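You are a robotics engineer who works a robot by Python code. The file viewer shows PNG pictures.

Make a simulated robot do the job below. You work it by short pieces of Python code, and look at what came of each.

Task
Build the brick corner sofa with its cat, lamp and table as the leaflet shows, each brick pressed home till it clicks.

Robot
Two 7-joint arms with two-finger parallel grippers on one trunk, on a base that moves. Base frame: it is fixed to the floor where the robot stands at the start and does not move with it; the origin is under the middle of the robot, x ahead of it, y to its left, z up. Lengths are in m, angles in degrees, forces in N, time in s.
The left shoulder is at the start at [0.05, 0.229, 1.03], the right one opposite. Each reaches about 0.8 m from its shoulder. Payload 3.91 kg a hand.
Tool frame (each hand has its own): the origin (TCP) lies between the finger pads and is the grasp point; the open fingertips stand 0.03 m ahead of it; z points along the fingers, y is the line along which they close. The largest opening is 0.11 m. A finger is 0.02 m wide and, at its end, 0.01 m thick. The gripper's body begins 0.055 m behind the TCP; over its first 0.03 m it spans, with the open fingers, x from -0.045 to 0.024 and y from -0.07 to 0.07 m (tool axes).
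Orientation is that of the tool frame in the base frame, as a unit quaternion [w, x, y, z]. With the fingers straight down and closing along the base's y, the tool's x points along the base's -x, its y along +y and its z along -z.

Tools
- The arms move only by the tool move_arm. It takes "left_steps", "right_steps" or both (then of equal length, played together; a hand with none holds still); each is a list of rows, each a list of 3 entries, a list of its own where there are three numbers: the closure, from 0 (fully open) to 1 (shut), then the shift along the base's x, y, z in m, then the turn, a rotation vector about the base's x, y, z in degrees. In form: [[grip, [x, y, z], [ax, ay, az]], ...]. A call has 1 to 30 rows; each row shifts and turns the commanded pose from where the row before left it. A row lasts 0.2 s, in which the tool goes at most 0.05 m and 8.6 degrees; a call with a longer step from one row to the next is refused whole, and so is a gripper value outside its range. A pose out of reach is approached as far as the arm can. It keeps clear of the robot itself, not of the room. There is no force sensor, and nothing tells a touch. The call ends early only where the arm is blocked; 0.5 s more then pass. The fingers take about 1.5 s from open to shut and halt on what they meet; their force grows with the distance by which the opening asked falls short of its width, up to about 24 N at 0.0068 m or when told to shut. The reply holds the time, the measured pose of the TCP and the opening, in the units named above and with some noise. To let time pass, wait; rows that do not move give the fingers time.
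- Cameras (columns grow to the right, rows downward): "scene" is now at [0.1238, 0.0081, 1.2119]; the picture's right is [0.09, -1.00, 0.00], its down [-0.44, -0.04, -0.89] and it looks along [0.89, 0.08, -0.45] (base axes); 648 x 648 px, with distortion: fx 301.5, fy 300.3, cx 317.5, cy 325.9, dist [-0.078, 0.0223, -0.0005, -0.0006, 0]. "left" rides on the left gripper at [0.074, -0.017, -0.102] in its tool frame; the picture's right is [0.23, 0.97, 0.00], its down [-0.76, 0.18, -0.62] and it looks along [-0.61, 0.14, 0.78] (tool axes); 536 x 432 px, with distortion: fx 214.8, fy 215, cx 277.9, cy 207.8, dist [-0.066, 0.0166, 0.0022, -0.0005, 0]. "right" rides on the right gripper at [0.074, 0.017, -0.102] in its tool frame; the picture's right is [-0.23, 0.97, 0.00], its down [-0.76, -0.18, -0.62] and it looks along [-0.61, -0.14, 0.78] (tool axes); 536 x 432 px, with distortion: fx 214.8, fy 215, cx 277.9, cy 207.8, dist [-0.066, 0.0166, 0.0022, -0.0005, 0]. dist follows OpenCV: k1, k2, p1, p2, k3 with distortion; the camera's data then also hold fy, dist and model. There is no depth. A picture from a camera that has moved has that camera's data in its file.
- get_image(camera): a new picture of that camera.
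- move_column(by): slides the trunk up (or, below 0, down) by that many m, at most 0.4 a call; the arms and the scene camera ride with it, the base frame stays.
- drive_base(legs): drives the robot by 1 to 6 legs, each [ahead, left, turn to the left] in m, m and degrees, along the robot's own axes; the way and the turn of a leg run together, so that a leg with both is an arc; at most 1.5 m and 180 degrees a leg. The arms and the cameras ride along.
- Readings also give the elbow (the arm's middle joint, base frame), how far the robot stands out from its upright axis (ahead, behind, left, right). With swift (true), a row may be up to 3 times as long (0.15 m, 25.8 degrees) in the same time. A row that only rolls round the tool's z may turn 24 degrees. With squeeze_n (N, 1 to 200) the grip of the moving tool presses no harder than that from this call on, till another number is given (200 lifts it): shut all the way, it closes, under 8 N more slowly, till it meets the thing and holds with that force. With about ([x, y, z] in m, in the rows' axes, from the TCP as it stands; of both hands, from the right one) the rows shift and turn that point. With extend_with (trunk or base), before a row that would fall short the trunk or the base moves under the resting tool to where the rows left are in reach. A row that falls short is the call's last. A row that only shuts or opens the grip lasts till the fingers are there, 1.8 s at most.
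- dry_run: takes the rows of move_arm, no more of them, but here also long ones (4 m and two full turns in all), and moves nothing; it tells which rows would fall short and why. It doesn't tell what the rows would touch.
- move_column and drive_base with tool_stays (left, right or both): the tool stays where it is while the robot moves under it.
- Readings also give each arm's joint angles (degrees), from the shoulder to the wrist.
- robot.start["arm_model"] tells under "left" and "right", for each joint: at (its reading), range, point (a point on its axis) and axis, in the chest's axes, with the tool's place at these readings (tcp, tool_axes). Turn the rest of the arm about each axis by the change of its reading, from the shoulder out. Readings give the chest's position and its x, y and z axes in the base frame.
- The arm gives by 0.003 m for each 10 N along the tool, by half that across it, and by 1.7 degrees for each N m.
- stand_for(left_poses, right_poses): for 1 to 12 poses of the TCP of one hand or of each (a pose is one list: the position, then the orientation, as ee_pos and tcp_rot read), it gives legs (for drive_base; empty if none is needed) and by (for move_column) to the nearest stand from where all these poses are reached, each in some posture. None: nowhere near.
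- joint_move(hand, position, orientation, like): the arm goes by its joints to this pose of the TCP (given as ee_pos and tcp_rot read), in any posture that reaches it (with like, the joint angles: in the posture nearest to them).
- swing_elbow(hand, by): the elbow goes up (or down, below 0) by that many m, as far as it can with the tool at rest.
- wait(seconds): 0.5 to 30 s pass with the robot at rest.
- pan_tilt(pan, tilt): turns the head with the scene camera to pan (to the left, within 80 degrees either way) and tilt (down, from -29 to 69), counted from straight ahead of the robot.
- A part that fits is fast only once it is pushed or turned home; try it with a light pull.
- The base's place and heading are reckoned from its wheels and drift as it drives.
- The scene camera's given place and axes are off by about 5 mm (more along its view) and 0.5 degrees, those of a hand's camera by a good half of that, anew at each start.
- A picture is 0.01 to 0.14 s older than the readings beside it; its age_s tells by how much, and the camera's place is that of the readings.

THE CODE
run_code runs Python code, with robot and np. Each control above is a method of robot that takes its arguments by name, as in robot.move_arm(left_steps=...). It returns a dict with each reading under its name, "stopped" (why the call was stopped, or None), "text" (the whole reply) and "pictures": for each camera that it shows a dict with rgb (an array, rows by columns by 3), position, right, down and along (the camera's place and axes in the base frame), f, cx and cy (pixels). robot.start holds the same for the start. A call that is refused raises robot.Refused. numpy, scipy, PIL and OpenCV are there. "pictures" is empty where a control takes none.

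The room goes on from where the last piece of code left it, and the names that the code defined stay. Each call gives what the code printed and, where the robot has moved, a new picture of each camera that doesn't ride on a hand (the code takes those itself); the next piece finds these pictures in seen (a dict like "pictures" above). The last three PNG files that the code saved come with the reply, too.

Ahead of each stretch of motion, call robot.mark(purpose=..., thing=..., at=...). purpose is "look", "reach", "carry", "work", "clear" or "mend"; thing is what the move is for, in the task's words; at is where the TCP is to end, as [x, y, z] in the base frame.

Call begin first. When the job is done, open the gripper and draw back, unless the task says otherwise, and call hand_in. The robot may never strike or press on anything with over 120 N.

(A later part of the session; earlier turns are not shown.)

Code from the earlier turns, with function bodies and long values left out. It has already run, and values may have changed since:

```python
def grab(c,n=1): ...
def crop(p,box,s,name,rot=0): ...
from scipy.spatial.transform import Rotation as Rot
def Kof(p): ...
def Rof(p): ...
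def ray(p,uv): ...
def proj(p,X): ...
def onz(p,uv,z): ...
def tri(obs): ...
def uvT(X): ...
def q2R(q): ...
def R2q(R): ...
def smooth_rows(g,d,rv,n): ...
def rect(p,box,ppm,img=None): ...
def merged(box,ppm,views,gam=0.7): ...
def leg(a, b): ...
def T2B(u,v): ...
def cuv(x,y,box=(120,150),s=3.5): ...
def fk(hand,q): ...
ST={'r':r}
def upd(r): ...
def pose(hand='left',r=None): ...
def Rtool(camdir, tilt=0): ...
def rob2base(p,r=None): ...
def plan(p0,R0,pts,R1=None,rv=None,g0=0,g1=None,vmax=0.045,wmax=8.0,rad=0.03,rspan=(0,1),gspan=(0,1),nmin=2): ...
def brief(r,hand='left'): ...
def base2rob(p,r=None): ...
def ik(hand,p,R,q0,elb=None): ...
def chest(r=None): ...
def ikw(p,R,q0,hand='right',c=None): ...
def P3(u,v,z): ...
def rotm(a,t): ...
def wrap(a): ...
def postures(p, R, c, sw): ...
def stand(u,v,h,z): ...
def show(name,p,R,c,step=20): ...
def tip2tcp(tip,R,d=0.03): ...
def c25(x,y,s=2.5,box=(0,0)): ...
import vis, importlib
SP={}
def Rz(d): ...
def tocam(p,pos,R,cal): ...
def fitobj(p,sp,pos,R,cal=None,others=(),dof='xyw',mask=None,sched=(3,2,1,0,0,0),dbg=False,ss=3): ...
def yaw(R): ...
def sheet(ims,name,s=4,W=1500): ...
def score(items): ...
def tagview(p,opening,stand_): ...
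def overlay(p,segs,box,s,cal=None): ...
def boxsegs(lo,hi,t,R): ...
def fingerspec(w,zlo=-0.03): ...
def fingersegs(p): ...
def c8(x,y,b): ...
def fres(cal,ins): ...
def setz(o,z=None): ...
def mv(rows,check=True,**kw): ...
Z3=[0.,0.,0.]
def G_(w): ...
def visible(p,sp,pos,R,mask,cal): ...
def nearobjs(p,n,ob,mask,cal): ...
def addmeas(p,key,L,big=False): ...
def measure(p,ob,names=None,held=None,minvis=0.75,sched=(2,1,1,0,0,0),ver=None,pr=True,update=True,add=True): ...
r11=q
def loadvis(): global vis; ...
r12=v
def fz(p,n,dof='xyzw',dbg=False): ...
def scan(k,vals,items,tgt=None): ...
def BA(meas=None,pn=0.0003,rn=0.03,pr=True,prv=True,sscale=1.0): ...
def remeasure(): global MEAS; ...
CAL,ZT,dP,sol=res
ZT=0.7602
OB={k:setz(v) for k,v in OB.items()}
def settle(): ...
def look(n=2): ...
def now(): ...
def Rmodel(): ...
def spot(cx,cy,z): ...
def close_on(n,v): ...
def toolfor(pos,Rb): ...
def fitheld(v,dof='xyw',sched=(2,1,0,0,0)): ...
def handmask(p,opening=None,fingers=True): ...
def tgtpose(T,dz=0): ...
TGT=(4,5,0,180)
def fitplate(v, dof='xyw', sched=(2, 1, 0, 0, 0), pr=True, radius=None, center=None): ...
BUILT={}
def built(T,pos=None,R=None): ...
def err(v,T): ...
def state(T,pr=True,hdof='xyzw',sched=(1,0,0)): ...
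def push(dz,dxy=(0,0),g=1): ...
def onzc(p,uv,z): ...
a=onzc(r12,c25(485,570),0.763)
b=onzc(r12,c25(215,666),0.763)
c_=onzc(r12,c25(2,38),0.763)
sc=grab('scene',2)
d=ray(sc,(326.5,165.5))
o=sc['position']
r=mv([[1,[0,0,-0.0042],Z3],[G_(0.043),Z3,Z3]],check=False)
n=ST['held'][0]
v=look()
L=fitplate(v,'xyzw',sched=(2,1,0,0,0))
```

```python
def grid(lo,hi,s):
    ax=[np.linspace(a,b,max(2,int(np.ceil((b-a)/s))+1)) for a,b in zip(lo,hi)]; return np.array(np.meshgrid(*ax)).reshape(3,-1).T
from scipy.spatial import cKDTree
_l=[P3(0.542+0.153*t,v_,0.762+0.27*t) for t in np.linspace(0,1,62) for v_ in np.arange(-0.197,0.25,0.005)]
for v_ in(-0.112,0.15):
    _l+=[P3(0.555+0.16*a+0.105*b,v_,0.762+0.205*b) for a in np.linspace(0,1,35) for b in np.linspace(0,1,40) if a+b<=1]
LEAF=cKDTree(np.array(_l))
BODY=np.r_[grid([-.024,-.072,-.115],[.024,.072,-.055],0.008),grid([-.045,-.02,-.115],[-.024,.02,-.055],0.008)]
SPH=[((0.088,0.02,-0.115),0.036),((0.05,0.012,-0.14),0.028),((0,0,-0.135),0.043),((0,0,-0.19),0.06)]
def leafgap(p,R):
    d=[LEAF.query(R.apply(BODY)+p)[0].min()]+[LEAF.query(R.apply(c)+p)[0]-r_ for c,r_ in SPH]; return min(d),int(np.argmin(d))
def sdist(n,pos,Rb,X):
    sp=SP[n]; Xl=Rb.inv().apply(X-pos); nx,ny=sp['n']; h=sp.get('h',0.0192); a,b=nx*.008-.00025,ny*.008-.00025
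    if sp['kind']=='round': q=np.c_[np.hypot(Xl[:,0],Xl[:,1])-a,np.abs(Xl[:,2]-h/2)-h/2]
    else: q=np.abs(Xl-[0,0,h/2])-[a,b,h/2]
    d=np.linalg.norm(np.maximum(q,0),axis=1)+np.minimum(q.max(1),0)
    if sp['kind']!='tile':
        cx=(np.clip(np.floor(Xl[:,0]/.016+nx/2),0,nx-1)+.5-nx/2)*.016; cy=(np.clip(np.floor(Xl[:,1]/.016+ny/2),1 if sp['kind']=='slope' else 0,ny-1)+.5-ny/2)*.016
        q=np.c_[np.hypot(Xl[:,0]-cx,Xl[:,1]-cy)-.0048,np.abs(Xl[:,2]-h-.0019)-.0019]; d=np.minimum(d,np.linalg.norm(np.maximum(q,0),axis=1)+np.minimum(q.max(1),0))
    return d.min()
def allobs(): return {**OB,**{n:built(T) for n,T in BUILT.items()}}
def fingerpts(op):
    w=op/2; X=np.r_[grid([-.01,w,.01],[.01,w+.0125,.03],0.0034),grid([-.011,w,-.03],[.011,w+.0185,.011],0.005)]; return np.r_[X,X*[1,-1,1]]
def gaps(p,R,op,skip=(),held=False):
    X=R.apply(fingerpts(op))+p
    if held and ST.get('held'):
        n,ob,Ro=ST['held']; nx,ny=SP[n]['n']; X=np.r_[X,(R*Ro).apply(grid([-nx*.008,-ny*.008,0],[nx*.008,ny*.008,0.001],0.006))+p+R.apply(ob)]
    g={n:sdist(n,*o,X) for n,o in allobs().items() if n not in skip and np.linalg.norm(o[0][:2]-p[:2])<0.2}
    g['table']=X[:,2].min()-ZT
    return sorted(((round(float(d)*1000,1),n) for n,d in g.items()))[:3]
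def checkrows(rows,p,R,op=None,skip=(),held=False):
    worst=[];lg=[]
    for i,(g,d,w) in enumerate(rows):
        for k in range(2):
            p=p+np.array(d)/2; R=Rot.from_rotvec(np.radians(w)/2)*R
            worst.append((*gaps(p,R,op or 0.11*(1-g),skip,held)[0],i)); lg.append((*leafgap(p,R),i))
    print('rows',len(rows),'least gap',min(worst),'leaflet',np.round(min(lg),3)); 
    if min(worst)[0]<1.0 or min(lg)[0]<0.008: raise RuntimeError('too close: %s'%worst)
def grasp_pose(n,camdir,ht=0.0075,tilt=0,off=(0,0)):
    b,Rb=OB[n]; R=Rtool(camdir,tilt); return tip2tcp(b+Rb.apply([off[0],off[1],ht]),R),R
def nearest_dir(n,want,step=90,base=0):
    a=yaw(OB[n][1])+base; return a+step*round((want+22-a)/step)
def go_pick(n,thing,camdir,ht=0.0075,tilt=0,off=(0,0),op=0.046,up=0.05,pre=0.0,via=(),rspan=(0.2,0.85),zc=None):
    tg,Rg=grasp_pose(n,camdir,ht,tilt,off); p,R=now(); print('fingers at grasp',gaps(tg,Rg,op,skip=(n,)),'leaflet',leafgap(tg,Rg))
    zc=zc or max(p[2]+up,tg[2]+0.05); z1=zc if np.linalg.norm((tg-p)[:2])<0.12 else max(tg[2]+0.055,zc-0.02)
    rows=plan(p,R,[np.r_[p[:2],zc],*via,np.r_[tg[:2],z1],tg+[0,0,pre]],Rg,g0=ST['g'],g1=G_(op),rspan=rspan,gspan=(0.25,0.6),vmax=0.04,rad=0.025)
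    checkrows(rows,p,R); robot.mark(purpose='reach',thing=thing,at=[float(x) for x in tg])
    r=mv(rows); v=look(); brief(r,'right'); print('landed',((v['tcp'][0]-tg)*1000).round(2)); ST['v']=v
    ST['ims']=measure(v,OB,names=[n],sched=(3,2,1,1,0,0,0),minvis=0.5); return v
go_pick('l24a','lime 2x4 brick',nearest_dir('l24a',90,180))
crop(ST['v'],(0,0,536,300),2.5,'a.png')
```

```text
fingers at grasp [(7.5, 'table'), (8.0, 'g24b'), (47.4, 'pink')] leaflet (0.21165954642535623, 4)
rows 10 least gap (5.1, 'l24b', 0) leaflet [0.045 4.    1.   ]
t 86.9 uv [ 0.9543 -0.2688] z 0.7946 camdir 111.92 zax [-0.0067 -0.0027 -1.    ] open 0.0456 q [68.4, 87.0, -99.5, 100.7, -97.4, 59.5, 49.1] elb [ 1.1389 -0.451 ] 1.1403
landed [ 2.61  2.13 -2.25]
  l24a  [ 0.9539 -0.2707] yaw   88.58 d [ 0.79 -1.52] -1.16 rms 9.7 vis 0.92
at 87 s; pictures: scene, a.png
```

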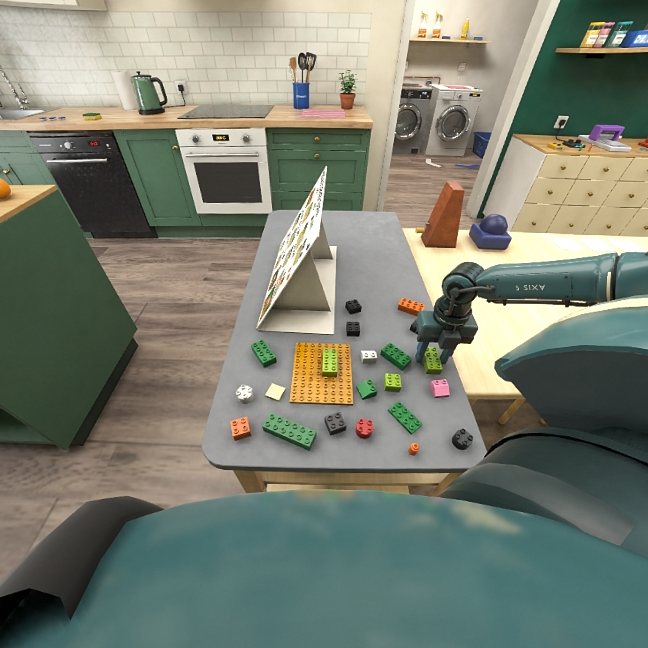

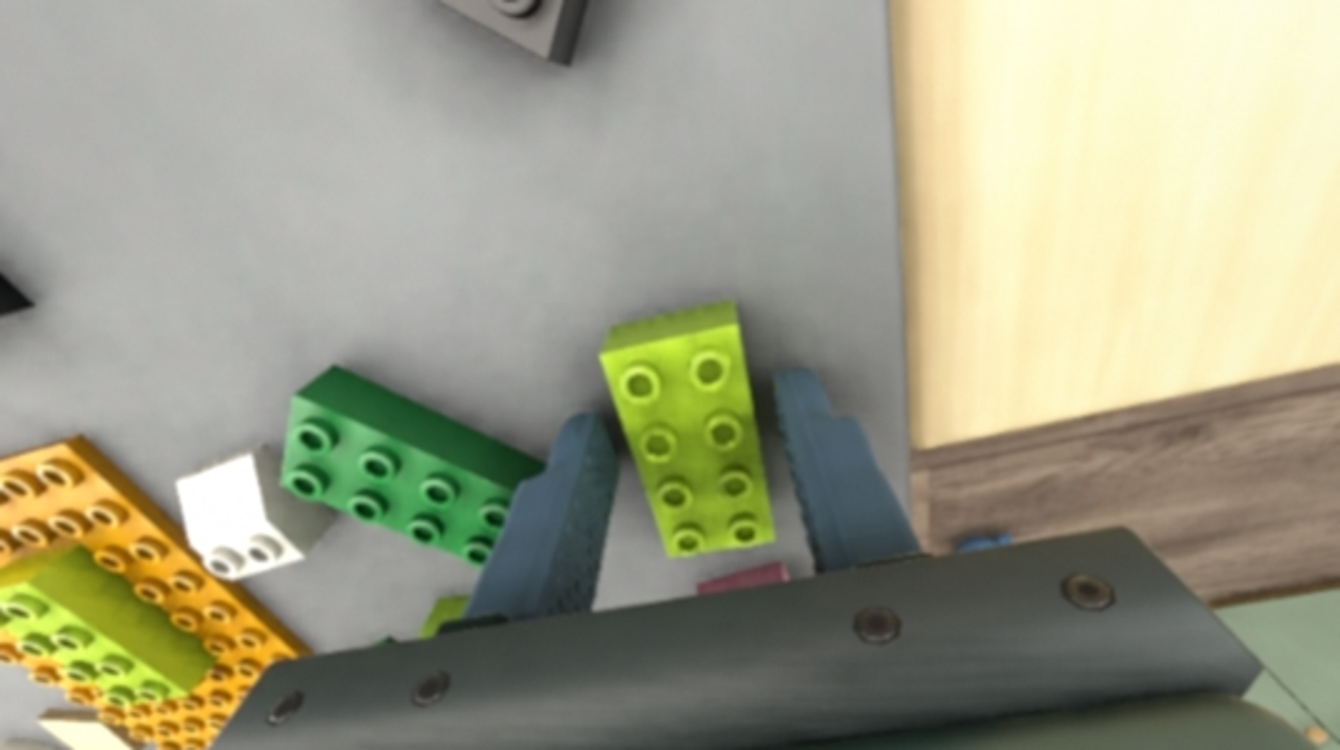

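```python
CM=dict(p=None,R=None,log=[])
def mv(rows,check=True,**kw):
    if check:
        d=robot.dry_run(right_steps=rows)
        if 'every row' not in d['text']: raise RuntimeError(d['text'])
    r=upd(robot.move_arm(right_steps=rows,**kw)); ST['g']=rows[-1][0]
    if CM['p'] is not None:
        for g,d,w in rows: CM['p']=CM['p']+d; CM['R']=Rot.from_rotvec(np.radians(w))*CM['R']
    if 'short' in r['text'] or r['stopped']: print('!!',r['text'].splitlines()[-1]); raise RuntimeError('short')
    return r
def logfree(v):
    t,R=v['tcp']; CM['log'].append(np.r_[t-CM['p'],(R*CM['R'].inv()).as_rotvec()]); print('   meas-cmd',(CM['log'][-1]*([1e3]*3+[57.3]*3)).round(2))
def cmd():
    m=np.mean(CM['log'][-12:],0); return CM['p']+m[:3],Rot.from_rotvec(m[3:])*CM['R']
v=ST['v']; CM['p'],CM['R']=v['tcp'][0]-np.array([0.0015,0.001,-0.001]),v['tcp'][1]; logfree(v); CM['log'].append(np.zeros(6))
def fitfree(v,n):
    m=handmask(v); ob=allobs()
    L=fitobj(v,SP[n],*OB[n],cal=CAL,others=nearobjs(v,n,ob,m,CAL),mask=m,dof='xyzw',sched=(1,1,0,0,0,0,0),dbg=True)
    t,R=v['tcp']; print(n,'free z',round(L['pos'][2]*1000,2),'+-',round(L['sd'][2]*1000,2),'rms',round(L['rms'],1),'in tool',(R.inv().apply(L['pos']-t)*1000).round(2),'yaw off',round((yaw(L['R'])-yaw(R)+45)%90-45,2)); return L
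def grip(n,ht=0.0075,offx=0.0,tilt=0,tol=0.0012):
    # trims the hand if it landed off, closes, and notes how the brick sits in it
    v=ST['v']; L=fitfree(v,n); t,R=v['tcp']; b,Rb=L['pos'].copy(),L['R']
    if abs(b[2]-ZT)>0.0025: b=OB[n][0].copy(); print('free z distrusted')
    xd=R.as_matrix()[:,0]*[1,1,0]; xd/=np.linalg.norm(xd); want=tip2tcp(b+xd*offx+[0,0,ht],R); d=want-t
    rows=[[1,Z3,Z3]]
    if abs(d[2])>tol or np.linalg.norm(d[:2])>0.0025: rows=[[ST['g'],[float(x) for x in d],Z3]]+rows; print('trim',(d*1000).round(1))
    r=mv(rows,check=False); print('opening',r['right_opening'])
    t,R=now(); ob=R.inv().apply(b-t); ob[1]=0
    dy=0 if SP[n]['kind']=='round' else (yaw(Rb)-yaw(R)+45)%90-45
    ST['held']=(n,ob,R.inv()*Rz(yaw(Rb)-dy)); OB.pop(n); print('held',(ob*1000).round(2))
def flat(): OB['plate']=(np.r_[OB['plate'][0][:2],ZT],Rz(yaw(OB['plate'][1])))
def carry(T,thing,hover=0.0075,clear=0.04,up=0.05,via=(),rspan=(0.2,0.85),zc=None):
    flat(); tg,Rt=tgtpose(T); p,R=cmd(); print('camdir',round(yaw(Rt)-22,1),'fingers at target',gaps(tg,Rt,0.0315),'opened',gaps(tg,Rt,0.042),'leaflet',leafgap(tg,Rt))
    zc=zc or max(p[2]+up,tg[2]+clear)
    rows=plan(p,R,[np.r_[p[:2],zc],*via,np.r_[tg[:2],zc],tg+[0,0,hover]],Rt,g0=1,rspan=rspan,vmax=0.04,rad=0.02)
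    rows[-1][1][2]*=1.0
    try: checkrows(rows,p,R,op=ST['r']['right_opening']+0.001,held=True)
    except RuntimeError as ex:
        import ast; w=ast.literal_eval(str(ex)[11:]); bad=[x for x in w if x[0]<1.0 and not(x[2]<2 and x[1]=='table') and not (x[2]>=len(rows)-2 and x[0]>-0.3)]
        if bad or not [x for x in w if x[0]<1.0]: raise
    robot.mark(purpose='carry',thing=thing,at=[float(x) for x in tg]); ST['T']=T; ST['thing']=thing
    r=mv(rows); brief(r,'right'); e=state(T,sched=(3,2,1,1,0,0,0)); logfree(ST['v']); return e
def state(T,pr=True,hdof='xyzw',sched=(1,0,0),pdof='xyzw'):
    v=look()
    for k in range(4):
        old=OB['plate'][0]; L=fitplate(v,pdof,sched=sched if k==0 else (0,0),pr=False); OB['plate']=(L['pos'],L['R'])
        if k and np.linalg.norm(L['pos']-old)<0.00008: break
    print('plate',(uvT(L['pos'])*1000).round(2),'z',round(L['pos'][2]*1000,2),'yaw',round(yaw(L['R'])-22,2),'up',L['R'].as_matrix()[:2,2].round(4),'rms',round(L['rms'],1),'sd',L['sd'].round(2))
    ST['held'],Lh=fitheld(v,hdof,sched=(1,0,0,0,0)); e,w=err(v,T); ST['v']=v; ST['ims']=[L['img'],Lh['img']]
    print('   reported z',round(v['tcp'][0][2]*1000,2),'deflection',round((v['tcp'][0][2]-cmd()[0][2])*1000,2)); ST['e']=(e,w); return e,w
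grip('l24a')
carry((8,5,0,180),'lime 2x4 brick')
sheet(ST['ims'],'a.png',2); crop(ST['v'],(100,30,450,280),3.5,'b.png')
```

```text
meas-cmd [ 1.5  1.  -1.   0.   0.   0. ]
l24a free z 759.92 +- 0.17 rms 9.5 in tool [-2.88 -1.53 35.53] yaw off -2.33
trim [-0.4 -3.2  2. ]
opening 0.0307
held [ 0.2   0.   38.55]
camdir 90.9 fingers at target [(4.6, 'plate'), (14.8, 'table'), (22.5, 'l24b')] opened [(4.6, 'plate'), (14.8, 'table'), (23.0, 'l24b')] leaflet (0.08629266410261552, 1)
rows 10 least gap (0.3, 'l24b', 8) leaflet [0.075 1.    7.   ]
t 90.2 uv [ 0.7238 -0.3572] z 0.8126 camdir 113.0 zax [-0.0066 -0.0028 -1.    ] open 0.0307 q [73.2, 57.4, -99.5, 113.1, -108.4, 71.7, 91.6] elb [ 1.0083 -0.3627] 1.0955
plate [ 709.73 -309.96] z 760.52 yaw 90.84 up [0. 0.] rms 9.1 sd [0.01 0.01 0.02 0.01]
held l24a [-0.19 -0.04 37.64] change [-0.39 -0.04 -0.91] rot [ 0.    0.   -0.24] rms 7.7 sd [0.04 0.11 0.19 0.09]
brick - target (model X,Y,Z mm) [ 0.02 -1.84  8.25] rot [-0.22  0.04 -0.05]
   reported z 812.8 deflection 0.15
   meas-cmd [-0.1   0.11 -0.35 -0.05  0.22  0.15]
at 90 s; pictures: scene, a.png, b.png
```

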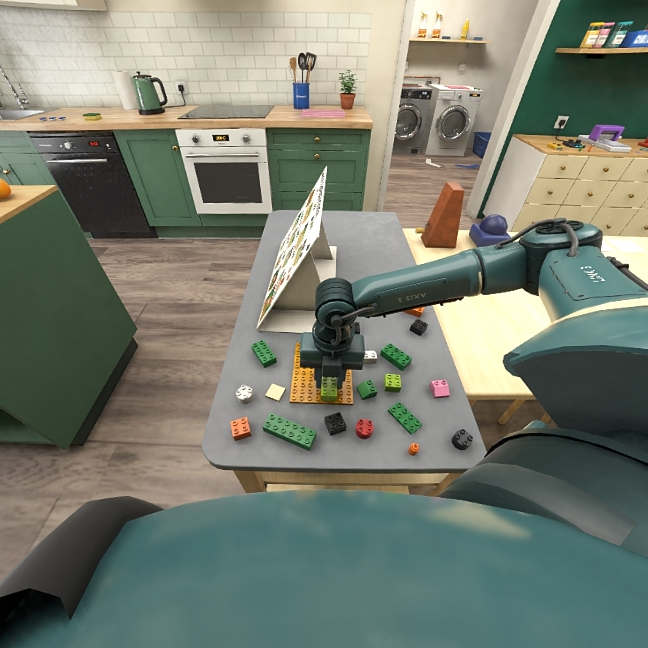

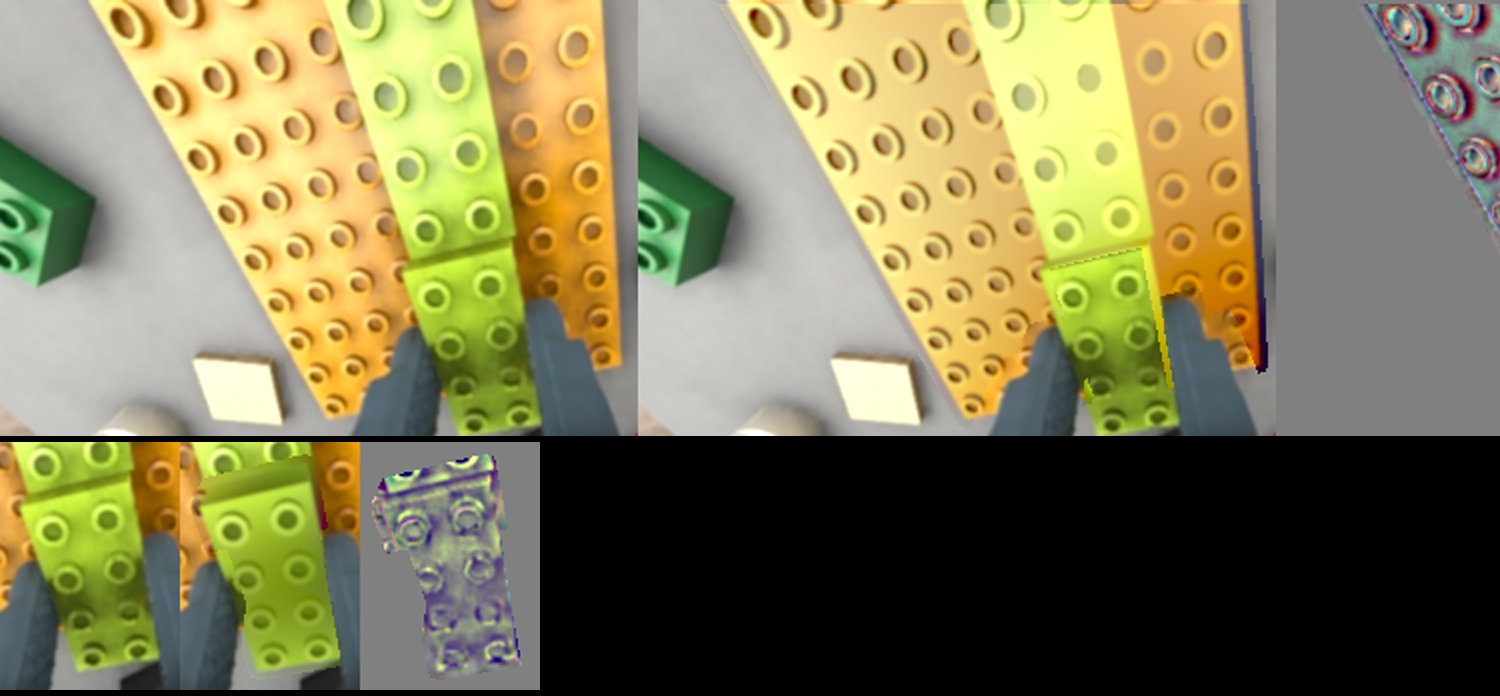

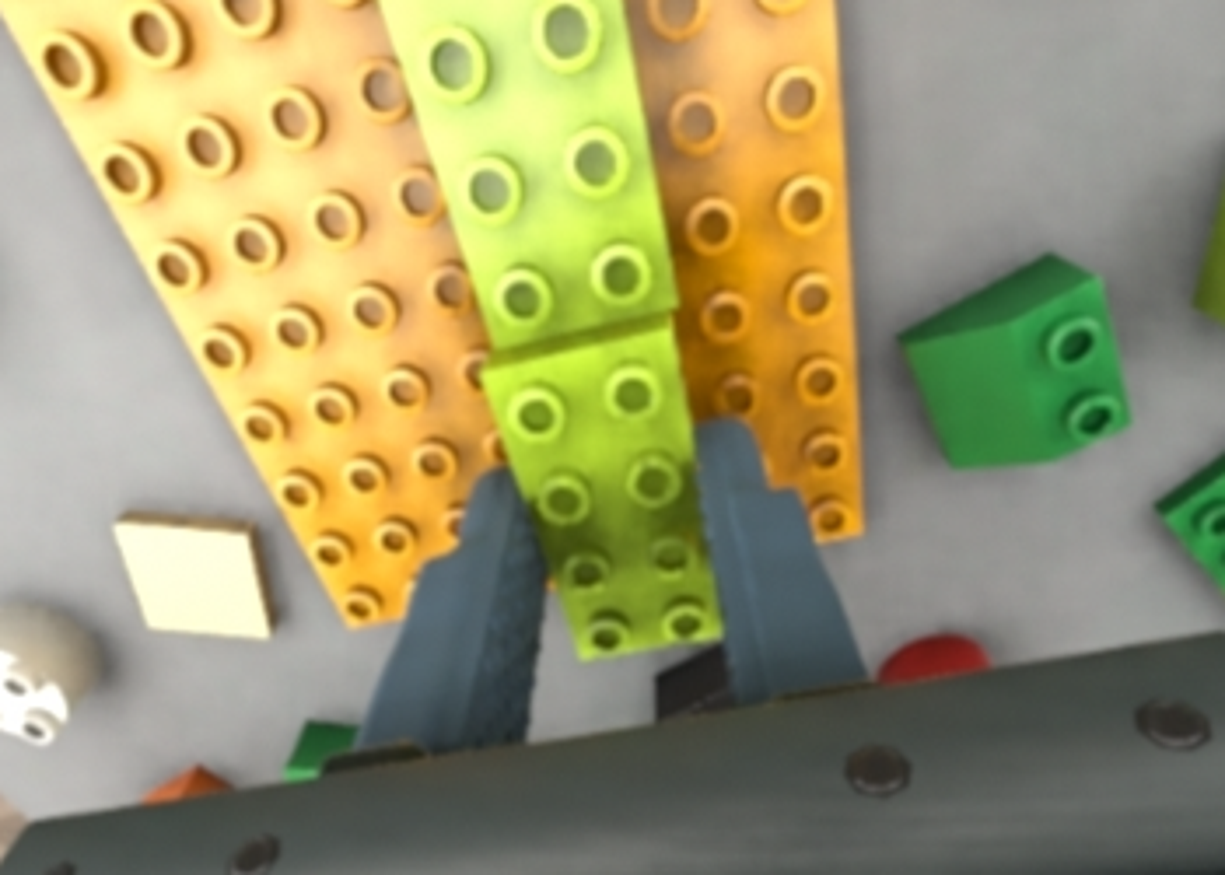

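```python
def fl(a): return [float(x) for x in a]
def seat(depth=0.5,mid=5.0):
    e,w=ST['e']; Rm=Rmodel(); robot.mark(purpose='work',thing=ST['thing'],at=fl(tgtpose(ST['T'])[0]))
    n,ob,Ro=ST['held']; R=ST['v']['tcp'][1]
    wv=Rm.apply(-w*[0.6,0.6,1]); piv=R.apply(ob); comp=piv-Rot.from_rotvec(np.radians(wv)).apply(piv)
    d1=min(0,mid-e[2])
    rows=[[1,fl(Rm.apply([-e[0],-e[1],d1])/1000+comp),fl(wv)],[1,[0,0,float(depth-e[2]-d1)/1000],Z3]]
    ST['zfree']=CM['p'][2]-e[2]/1000   # command at which the brick would be just home without force
    mv(rows,check=False); return state(ST['T'])
def press(depth,pdof='xyzw'):
    d=ST['zfree']-depth/1000-CM['p'][2]; k=2 if abs(d)>0.005 else 1
    mv([[1,[0,0,float(d/k)],Z3]]*k,check=False); return state(ST['T'],sched=(2,1,0,0),pdof=pdof)
def pull(up=2.5):
    d=ST['zfree']+up/1000-CM['p'][2]
    mv([[1,[0,0,float(d*0.6)],Z3],[1,[0,0,float(d*0.4)],Z3]],check=False); return state(ST['T'],sched=(2,1,0,0),pdof='xyzabw')
def release(op=0.042):
    n,ob,Ro=ST['held']; t,R=ST['v']['tcp']; d=ST['zfree']-0.0003-CM['p'][2]
    robot.mark(purpose='clear',thing=ST['thing'],at=fl(t+[0,0,0.05]))
    mv([[1,[0,0,float(d)],Z3],[G_(op),Z3,Z3]],check=False)
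    BUILT[n]=ST['T']; ST['held']=None; flat(); v=look(); L=fitplate(v,'xyzw',sched=(2,1,0,0,0)); OB['plate']=(L['pos'],L['R']); flat(); ST['v']=v
e,w=seat()
```

```text
plate [ 709.39 -309.67] z 760.29 yaw 90.81 up [-0.  0.] rms 9.3 sd [0.01 0.01 0.02 0.01]
held l24a [-0.34 -0.08 37.83] change [-0.15 -0.04  0.2 ] rot [-0.    0.    0.01] rms 8.3 sd [0.05 0.12 0.21 0.1 ]
brick - target (model X,Y,Z mm) [ 0.02 -0.11  3.34] rot [ 0.37  0.09 -0.04]
   reported z 807.86 deflection 2.91
at 91 s; pictures: scene
```

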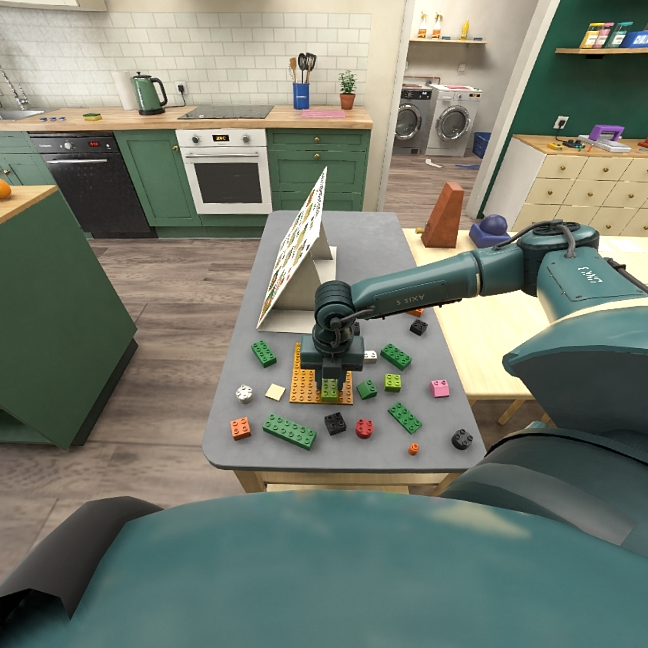

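```python
e,w=press(10)
if e[2]>0.8 and np.hypot(e[0],e[1])<0.6: e,w=press(13)
if e[2]<0.8: e,w=pull()
crop(ST['v'],(100,30,450,280),3.5,'b.png')
```

```text
plate [ 709.24 -310.73] z 759.87 yaw 90.74 up [-0.  0.] rms 8.3 sd [0.01 0.01 0.02 0.01]
held l24a [ 0.63  0.16 36.26] change [ 0.97  0.24 -1.58] rot [ 0.   -0.    0.05] rms 7.9 sd [0.05 0.11 0.2  0.11]
brick - target (model X,Y,Z mm) [-0.99  0.11  1.49] rot [ 0.41  0.19 -0.02]
   reported z 804.02 deflection 9.56
at 92 s; pictures: scene, b.png
```

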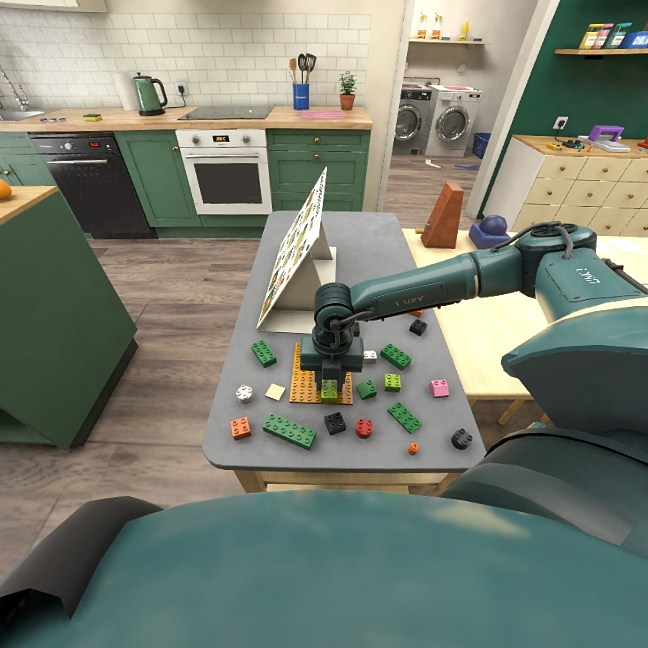

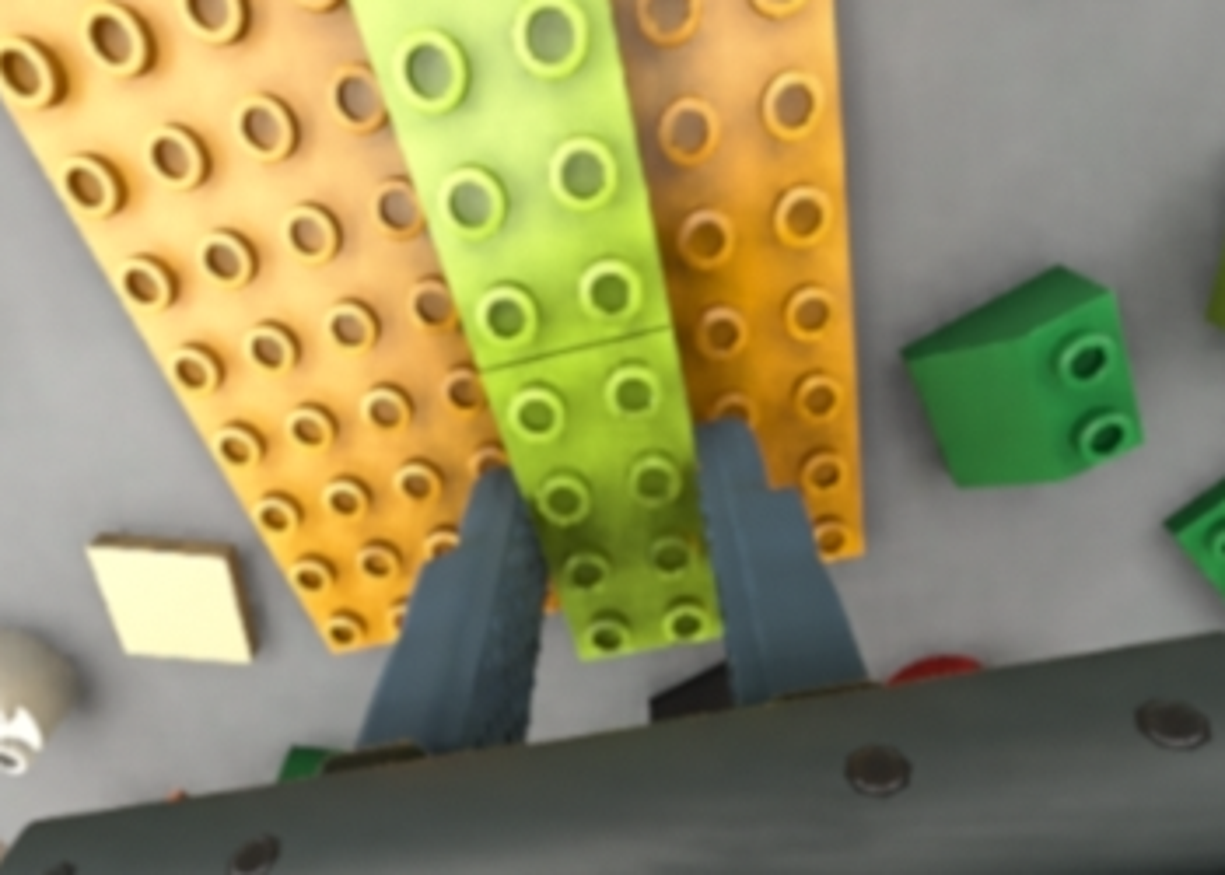

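```python
n,ob,Ro=ST['held']; ST['held']=(n,np.array([-0.00034,-0.00008,0.03783]),Ro)
_state=state
def press(depth,pdof='xyzw'):
    d=ST['zfree']-depth/1000-CM['p'][2]; k=2 if abs(d)>0.005 else 1
    mv([[1,[0,0,float(d/k)],Z3]]*k,check=False); return state(ST['T'],hdof='z',sched=(2,1,0,0),pdof=pdof)
def pull(up=2.5):
    d=ST['zfree']+up/1000-CM['p'][2]
    mv([[1,[0,0,float(d*0.6)],Z3],[1,[0,0,float(d*0.4)],Z3]],check=False); return state(ST['T'],hdof='z',sched=(2,1,0,0),pdof='xyzabw')
def grip(n,ht=0.0075,offx=0.0,tol=0.0015):
    v=ST['v']; L=fitfree(v,n); t,R=v['tcp']; b,Rb=L['pos'].copy(),L['R']
    if abs(b[2]-ZT)>0.0025: b=OB[n][0].copy(); print('free z distrusted')
    xd=R.as_matrix()[:,0]*[1,1,0]; xd/=np.linalg.norm(xd); want=tip2tcp(b+xd*offx+[0,0,ht],R); d=want-t
    if abs(d[2])>tol or np.linalg.norm(d[:2])>0.003:
        print('trim',(d*1000).round(1)); mv([[ST['g'],fl(d),Z3]],check=False); v=look(); L=fitfree(v,n); t,R=v['tcp']; b,Rb=L['pos'].copy(),L['R']
    r=mv([[1,Z3,Z3]],check=False); print('opening',r['right_opening'])
    ob=R.inv().apply(b-t); ob[1]=0
    dy=0 if SP[n]['kind']=='round' else (yaw(Rb)-yaw(R)+45)%90-45
    ST['held']=(n,ob,R.inv()*Rz(yaw(Rb)-dy)); OB.pop(n); print('held',(ob*1000).round(2))
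state(ST['T'],hdof='z')
e,w=pull()
crop(ST['v'],(100,30,450,280),3.5,'b.png')
```

```text
plate [ 709.24 -310.73] z 759.86 yaw 90.74 up [-0.  0.] rms 7.9 sd [0.01 0.01 0.02 0.01]
held l24a [-0.34 -0.08 37.94] change [-0.   -0.    0.11] rot [0. 0. 0.] rms 7.2 sd [0.07]
brick - target (model X,Y,Z mm) [-0.03 -0.12 -0.19] rot [ 0.41  0.19 -0.01]
   reported z 804.02 deflection 9.56
plate [ 708.4  -311.03] z 760.84 yaw 90.08 up [-0.024  -0.0017] rms 12.8 sd [0.02 0.03 0.06 0.07 0.05 0.03]
held l24a [-0.34 -0.08 37.99] change [-0.   -0.    0.05] rot [0. 0. 0.] rms 7.5 sd [0.08]
brick - target (model X,Y,Z mm) [-1.18  0.5   1.93] rot [-0.98  0.52  0.78]
   reported z 807.88 deflection 0.93
at 92 s; pictures: scene, b.png
```

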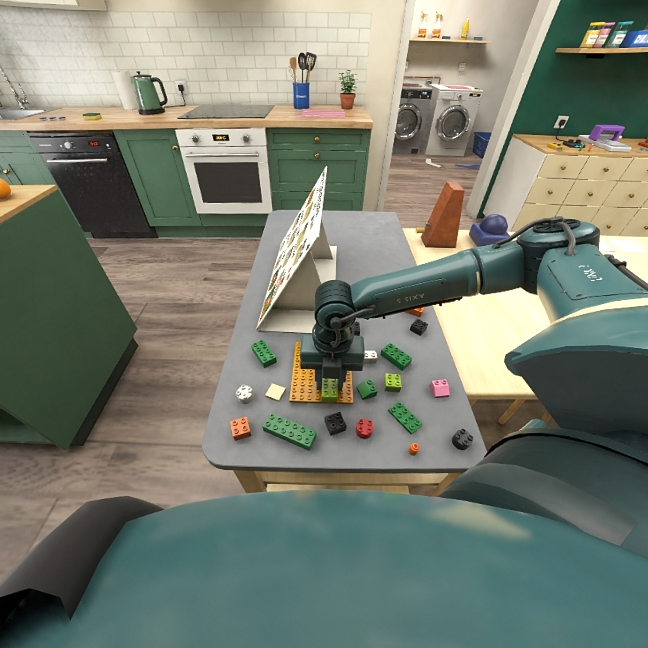

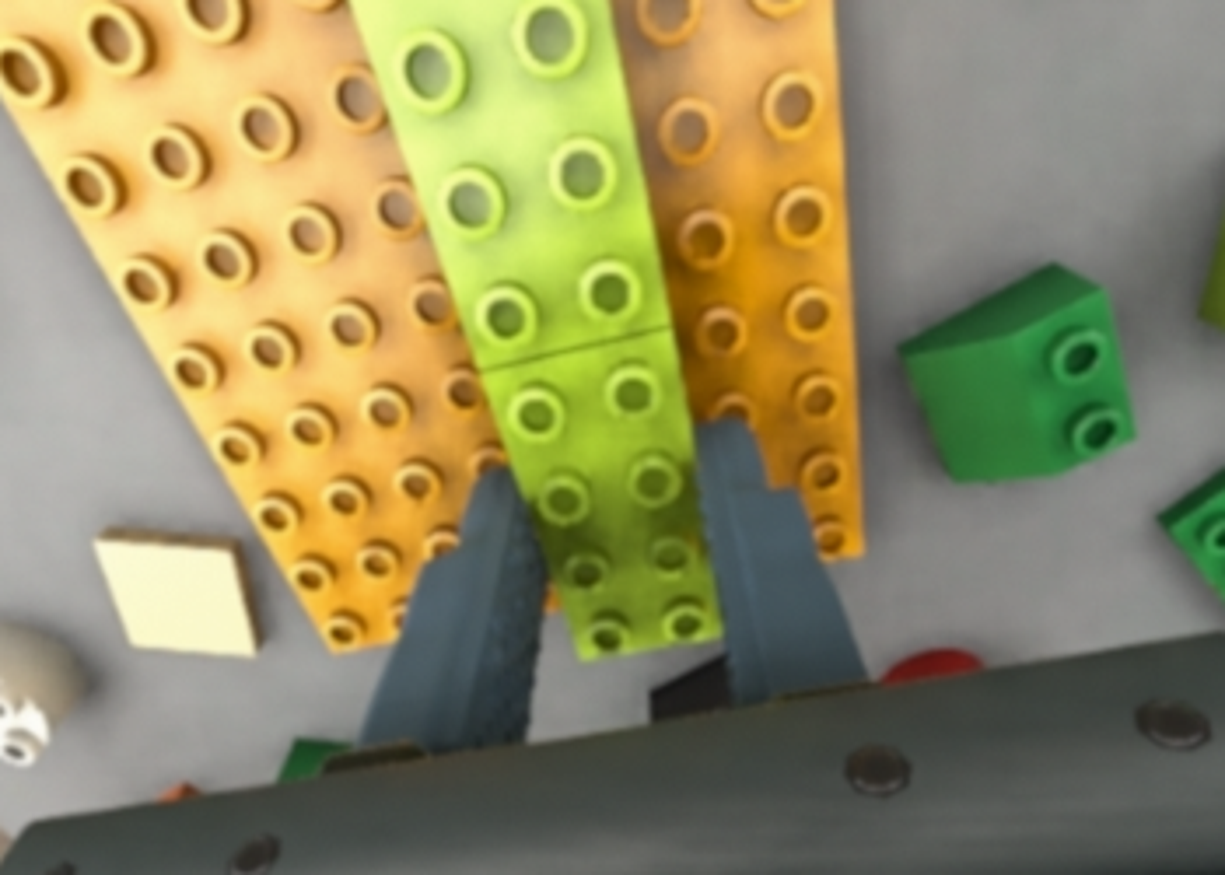

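```python
def state(T,hdof='xyzw',sched=(1,0,0),pdof='xyzw',ride=False):
    prev=ST.get('v'); v=look(); inits=[OB['plate']]
    if ride:
        (t0,R0),(t1,R1)=prev['tcp'],v['tcp']; dR=R1*R0.inv(); inits.append((t1+dR.apply(OB['plate'][0]-t0),dR*OB['plate'][1]))
    best=None
    for j,ini in enumerate(inits):
        OB['plate']=ini
        for k in range(4):
            old=OB['plate'][0]; L=fitplate(v,pdof,sched=sched if k==0 else (0,0),pr=False); OB['plate']=(L['pos'],L['R'])
            if k and np.linalg.norm(L['pos']-old)<0.00008: break
        if best is None or L['rms']<best['rms']: best=L
    L=best; OB['plate']=(L['pos'],L['R'])
    print('plate',(uvT(L['pos'])*1000).round(2),'z',round(L['pos'][2]*1000,2),'yaw',round(yaw(L['R'])-22,2),'up',L['R'].as_matrix()[:2,2].round(4),'rms',round(L['rms'],1),'sd',L['sd'].round(2))
    ST['held'],Lh=fitheld(v,hdof,sched=(1,0,0,0,0)); e,w=err(v,T); ST['v']=v; ST['ims']=[L['img'],Lh['img']]
    print('   reported z',round(v['tcp'][0][2]*1000,2),'deflection',round((v['tcp'][0][2]-cmd()[0][2])*1000,2)); ST['e']=(e,w); return e,w
def pull(up=2.0):
    d=ST['zfree']+up/1000-CM['p'][2]
    mv([[1,[0,0,float(d*0.6)],Z3],[1,[0,0,float(d*0.4)],Z3]],check=False); return state(ST['T'],hdof='z',sched=(1,0,0),pdof='xyzabw',ride=True)
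def carry(T,thing,hover=0.0075,clear=0.04,up=0.05,via=(),rspan=(0.2,0.85),zc=None,side=(0,0),hdof='xyw'):
    flat(); tg,Rt=tgtpose(T); p,R=cmd(); print('camdir',round(yaw(Rt)-22,1),'fingers at target',gaps(tg,Rt,0.0315),'opened',gaps(tg,Rt,0.042),'leaflet',leafgap(tg,Rt))
    zc=zc or max(p[2]+up,tg[2]+clear); hv=tg+Rmodel().apply([side[0],side[1],hover])
    rows=plan(p,R,[np.r_[p[:2],zc],*via,np.r_[hv[:2],zc],hv],Rt,g0=1,rspan=rspan,vmax=0.04,rad=0.02)
    try: checkrows(rows,p,R,op=ST['r']['right_opening']+0.001,held=True)
    except RuntimeError as ex:
        import ast; w=ast.literal_eval(str(ex)[11:]); bad=[x for x in w if x[0]<1.0 and not(x[2]<2 and x[1]=='table')]
        if bad or not [x for x in w if x[0]<1.0]: raise
    robot.mark(purpose='carry',thing=thing,at=fl(tg)); ST['T']=T; ST['thing']=thing
    r=mv(rows); brief(r,'right'); e=state(T,hdof=hdof,sched=(3,2,1,1,0,0,0)); logfree(ST['v']); return e
def seat(depth=0.5,mid=5.0):
    e,w=ST['e']; Rm=Rmodel(); robot.mark(purpose='work',thing=ST['thing'],at=fl(tgtpose(ST['T'])[0]))
    n,ob,Ro=ST['held']; R=ST['v']['tcp'][1]
    wv=Rm.apply(-w*[0.6,0.6,1]); piv=R.apply(ob); comp=piv-Rot.from_rotvec(np.radians(wv)).apply(piv)
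    d1=min(0,mid-e[2]); lat=Rm.apply([-e[0],-e[1],0])/1000+comp
    rows=[[1,fl(lat+[0,0,d1/1000*0.5]),fl(wv)],[1,[0,0,float(d1/1000*0.5)],Z3],[1,[0,0,float(depth-e[2]-d1)/1000],Z3]]
    ST['zfree']=CM['p'][2]-e[2]/1000
    mv(rows,check=False); return state(ST['T'],hdof='z')
def go_pick(n,thing,camdir,ht=0.0075,tilt=0,off=(0,0),op=0.046,up=0.05,pre=0.0,via=(),rspan=(0.2,0.85),zc=None,rv=None):
    tg,Rg=grasp_pose(n,camdir,ht,tilt,off); p,R=cmd(); print('fingers at grasp',gaps(tg,Rg,op,skip=(n,)),'leaflet',leafgap(tg,Rg))
    zc=zc or max(p[2]+up,tg[2]+0.05); z1=zc if np.linalg.norm((tg-p)[:2])<0.12 else max(tg[2]+0.055,zc-0.02)
    rows=plan(p,R,[np.r_[p[:2],zc],*via,np.r_[tg[:2],z1],tg+[0,0,pre]],Rg,rv=rv,g0=ST['g'],g1=G_(op),rspan=rspan,gspan=(0.25,0.6),vmax=0.04,rad=0.025)
    checkrows(rows,p,R); robot.mark(purpose='reach',thing=thing,at=fl(tg))
    r=mv(rows); v=look(); brief(r,'right'); print('landed',((v['tcp'][0]-tg)*1000).round(2)); ST['v']=v; logfree(v)
    ST['ims']=measure(v,OB,names=[n],sched=(3,2,1,1,0,0,0),minvis=0.5); return v
OB['plate']=(P3(0.7092,-0.3107,ZT),Rz(22+90.75))
release()
measure(ST['v'],OB,names=['gs','tile'],sched=(3,2,1,0,0))
go_pick('l22','lime 2x2 brick',nearest_dir('l22',180),op=0.044)
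crop(ST['v'],(0,0,536,300),2.5,'a.png')
```

```text
plate [ 708.96 -309.73] z 760.02 yaw 90.95 up [-0.  0.] rms 8.6 sd [0.01 0.01 0.02 0.01]
  gs    [ 0.8032 -0.3554] yaw  -69.79 d [-0.5   0.06] 0.82 rms 2.1 vis 1.00
  tile  [ 0.6152 -0.3693] yaw  -18.47 d [2.82 0.58] -0.87 rms 3.9 vis 1.00
fingers at grasp [(7.5, 'table'), (8.2, 'gp'), (10.4, 'g24b')] leaflet (0.13278401198528392, 1)
rows 17 least gap (3.8, 'l24a', 0) leaflet [0.064 1.    5.   ]
t 96.7 uv [ 0.8564 -0.3328] z 0.7985 camdir -161.47 zax [-0.0017 -0.0023 -1.    ] open 0.0436 q [71.1, 79.1, -103.0, 115.7, -108.2, 63.5, -12.1] elb [ 1.1082 -0.42  ] 1.1266
landed [-2.57  0.53  0.31]
   meas-cmd [-2.1   0.9  -0.14 -0.13  0.16  0.1 ]
  l22   [ 0.858  -0.3363] yaw   -3.28 d [-1.05 -1.95] 0.14 rms 4.2 vis 1.00
at 97 s; pictures: scene, a.png
```

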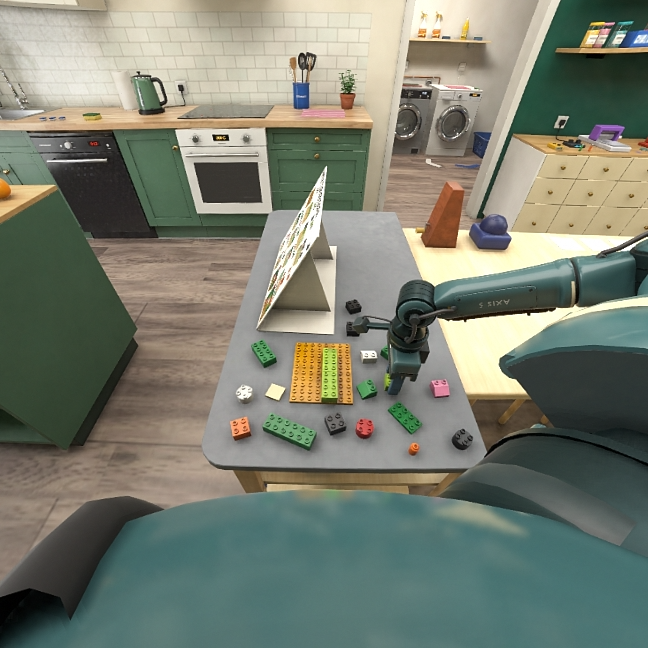

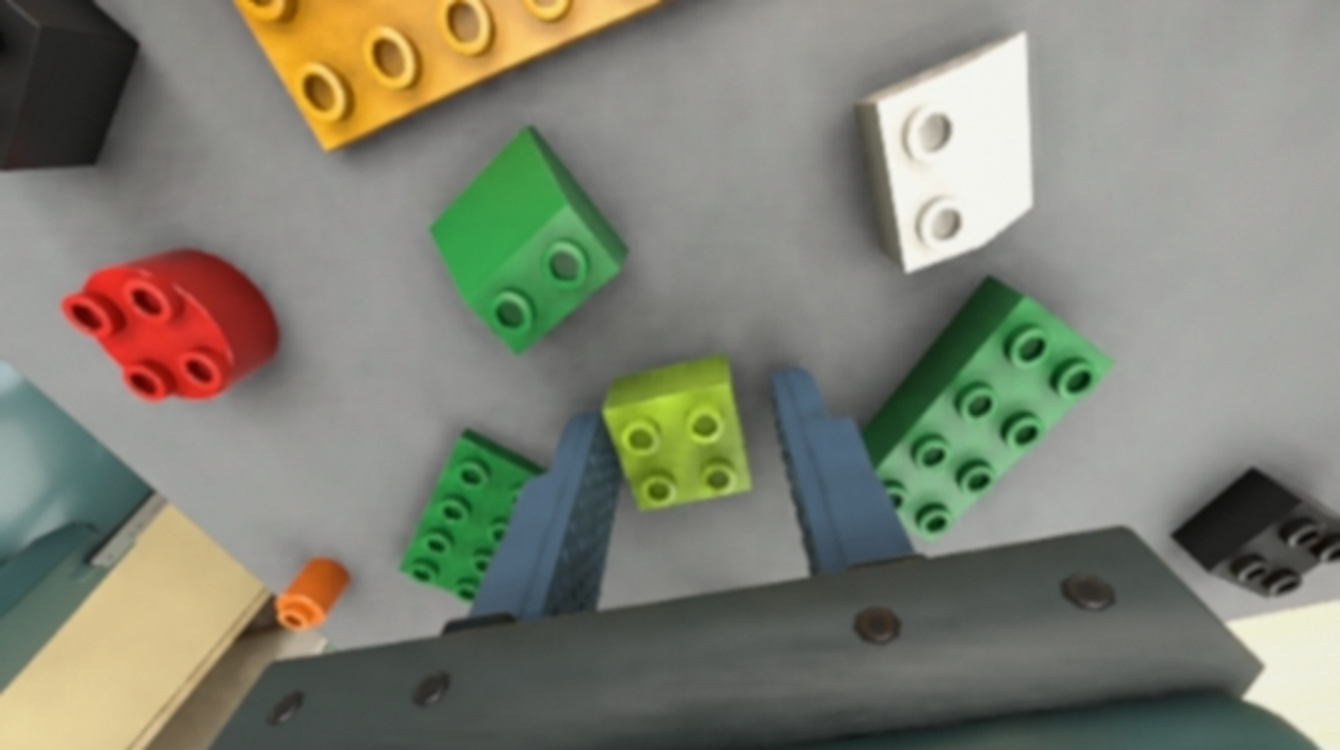

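```python
v=ST['v']; X=onzc(v,c25(303,607),ZT+0.0192); X[2]=ZT; OB['o11']=(X,Rz(0))
ims=measure(v,OB,names=['o11','rr','gp','ws','g24b','gs'],sched=(3,2,1,0,0,0),minvis=0.6); sheet(ims,'a.png',2)
grip('l22',tol=0.0015)
def Tfor(cx,cy,z,camdir):
    # target with the brick's own yaw chosen so that the hand's camera ends at camdir (table frame)
    n,ob,Ro=ST['held']; a=yaw(Rtool(22+camdir)*Ro)-yaw(Rmodel()); return (cx,cy,z,int(round(a/90)*90)%360)
carry(Tfor(3,3,0,180),'lime 2x2 brick',side=(0,-0.004))
crop(ST['v'],(0,0,536,300),2.5,'b.png')
```

```text
o11   [ 0.88   -0.4798] yaw  -27.06 d [ 1.24 -2.6 ] -5.06 rms 6.8 vis 1.00
  rr    [ 0.7925 -0.4439] yaw   -6.47 d [-0.44 -0.58] -0.10 rms 4.2 vis 1.00
  gp    [ 0.8747 -0.4127] yaw  -51.28 d [ 0.15 -0.6 ] -0.00 rms 2.6 vis 0.60
  ws    [ 0.8119 -0.2629] yaw -174.80 d [-1.55 -0.96] 0.15 rms 3.5 vis 1.00
  g24b  [ 0.8746 -0.263 ] yaw  -44.37 d [-0.07  1.48] 0.22 rms 4.0 vis 0.72
  gs    [ 0.8022 -0.3553] yaw  -70.11 d [-0.96  0.08] -0.32 rms 2.2 vis 1.00
l22 free z 761.68 +- 0.15 rms 4.1 in tool [-0.55 -3.1  36.32] yaw off -0.0
trim [ 1.5 -2.8  1.2]
l22 free z 760.9 +- 0.16 rms 4.4 in tool [-0.68  0.24 37.88] yaw off -0.04
opening 0.0307
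held [-0.68  0.   37.88]
camdir -179.1 fingers at target [(4.0, 'plate'), (6.9, 'l24b'), (14.2, 'table')] opened [(4.0, 'plate'), (6.9, 'l24b'), (12.9, 'l24a')] leaflet (0.02294914152471869, 4)
rows 9 least gap (3.7, 'plate', 8) leaflet [0.018 0.    6.   ]
t 100.4 uv [ 0.6863 -0.2789] z 0.8117 camdir -157.04 zax [-0.0039 -0.0008 -1.    ] open 0.0307 q [77.9, 48.4, -101.0, 92.7, -99.4, 70.2, -11.0] elb [ 0.9607 -0.3451] 1.103
plate [ 708.21 -308.55] z 761.3 yaw 90.83 up [ 0. -0.] rms 7.2 sd [0.02 0.01 0.02 0.01]
held l22 [-0.71  0.01 37.88] change [-0.03  0.01 -0.  ] rot [-0.   -0.    0.25] rms 5.9 sd [0.04 0.04 0.16]
brick - target (model X,Y,Z mm) [ 1.17 -4.88  7.06] rot [-0.1   0.02  0.48]
   reported z 812.64 deflection 0.66
   meas-cmd [-1.57 -0.06  0.29 -0.07  0.19  0.17]
at 100 s; pictures: scene, a.png, b.png
```

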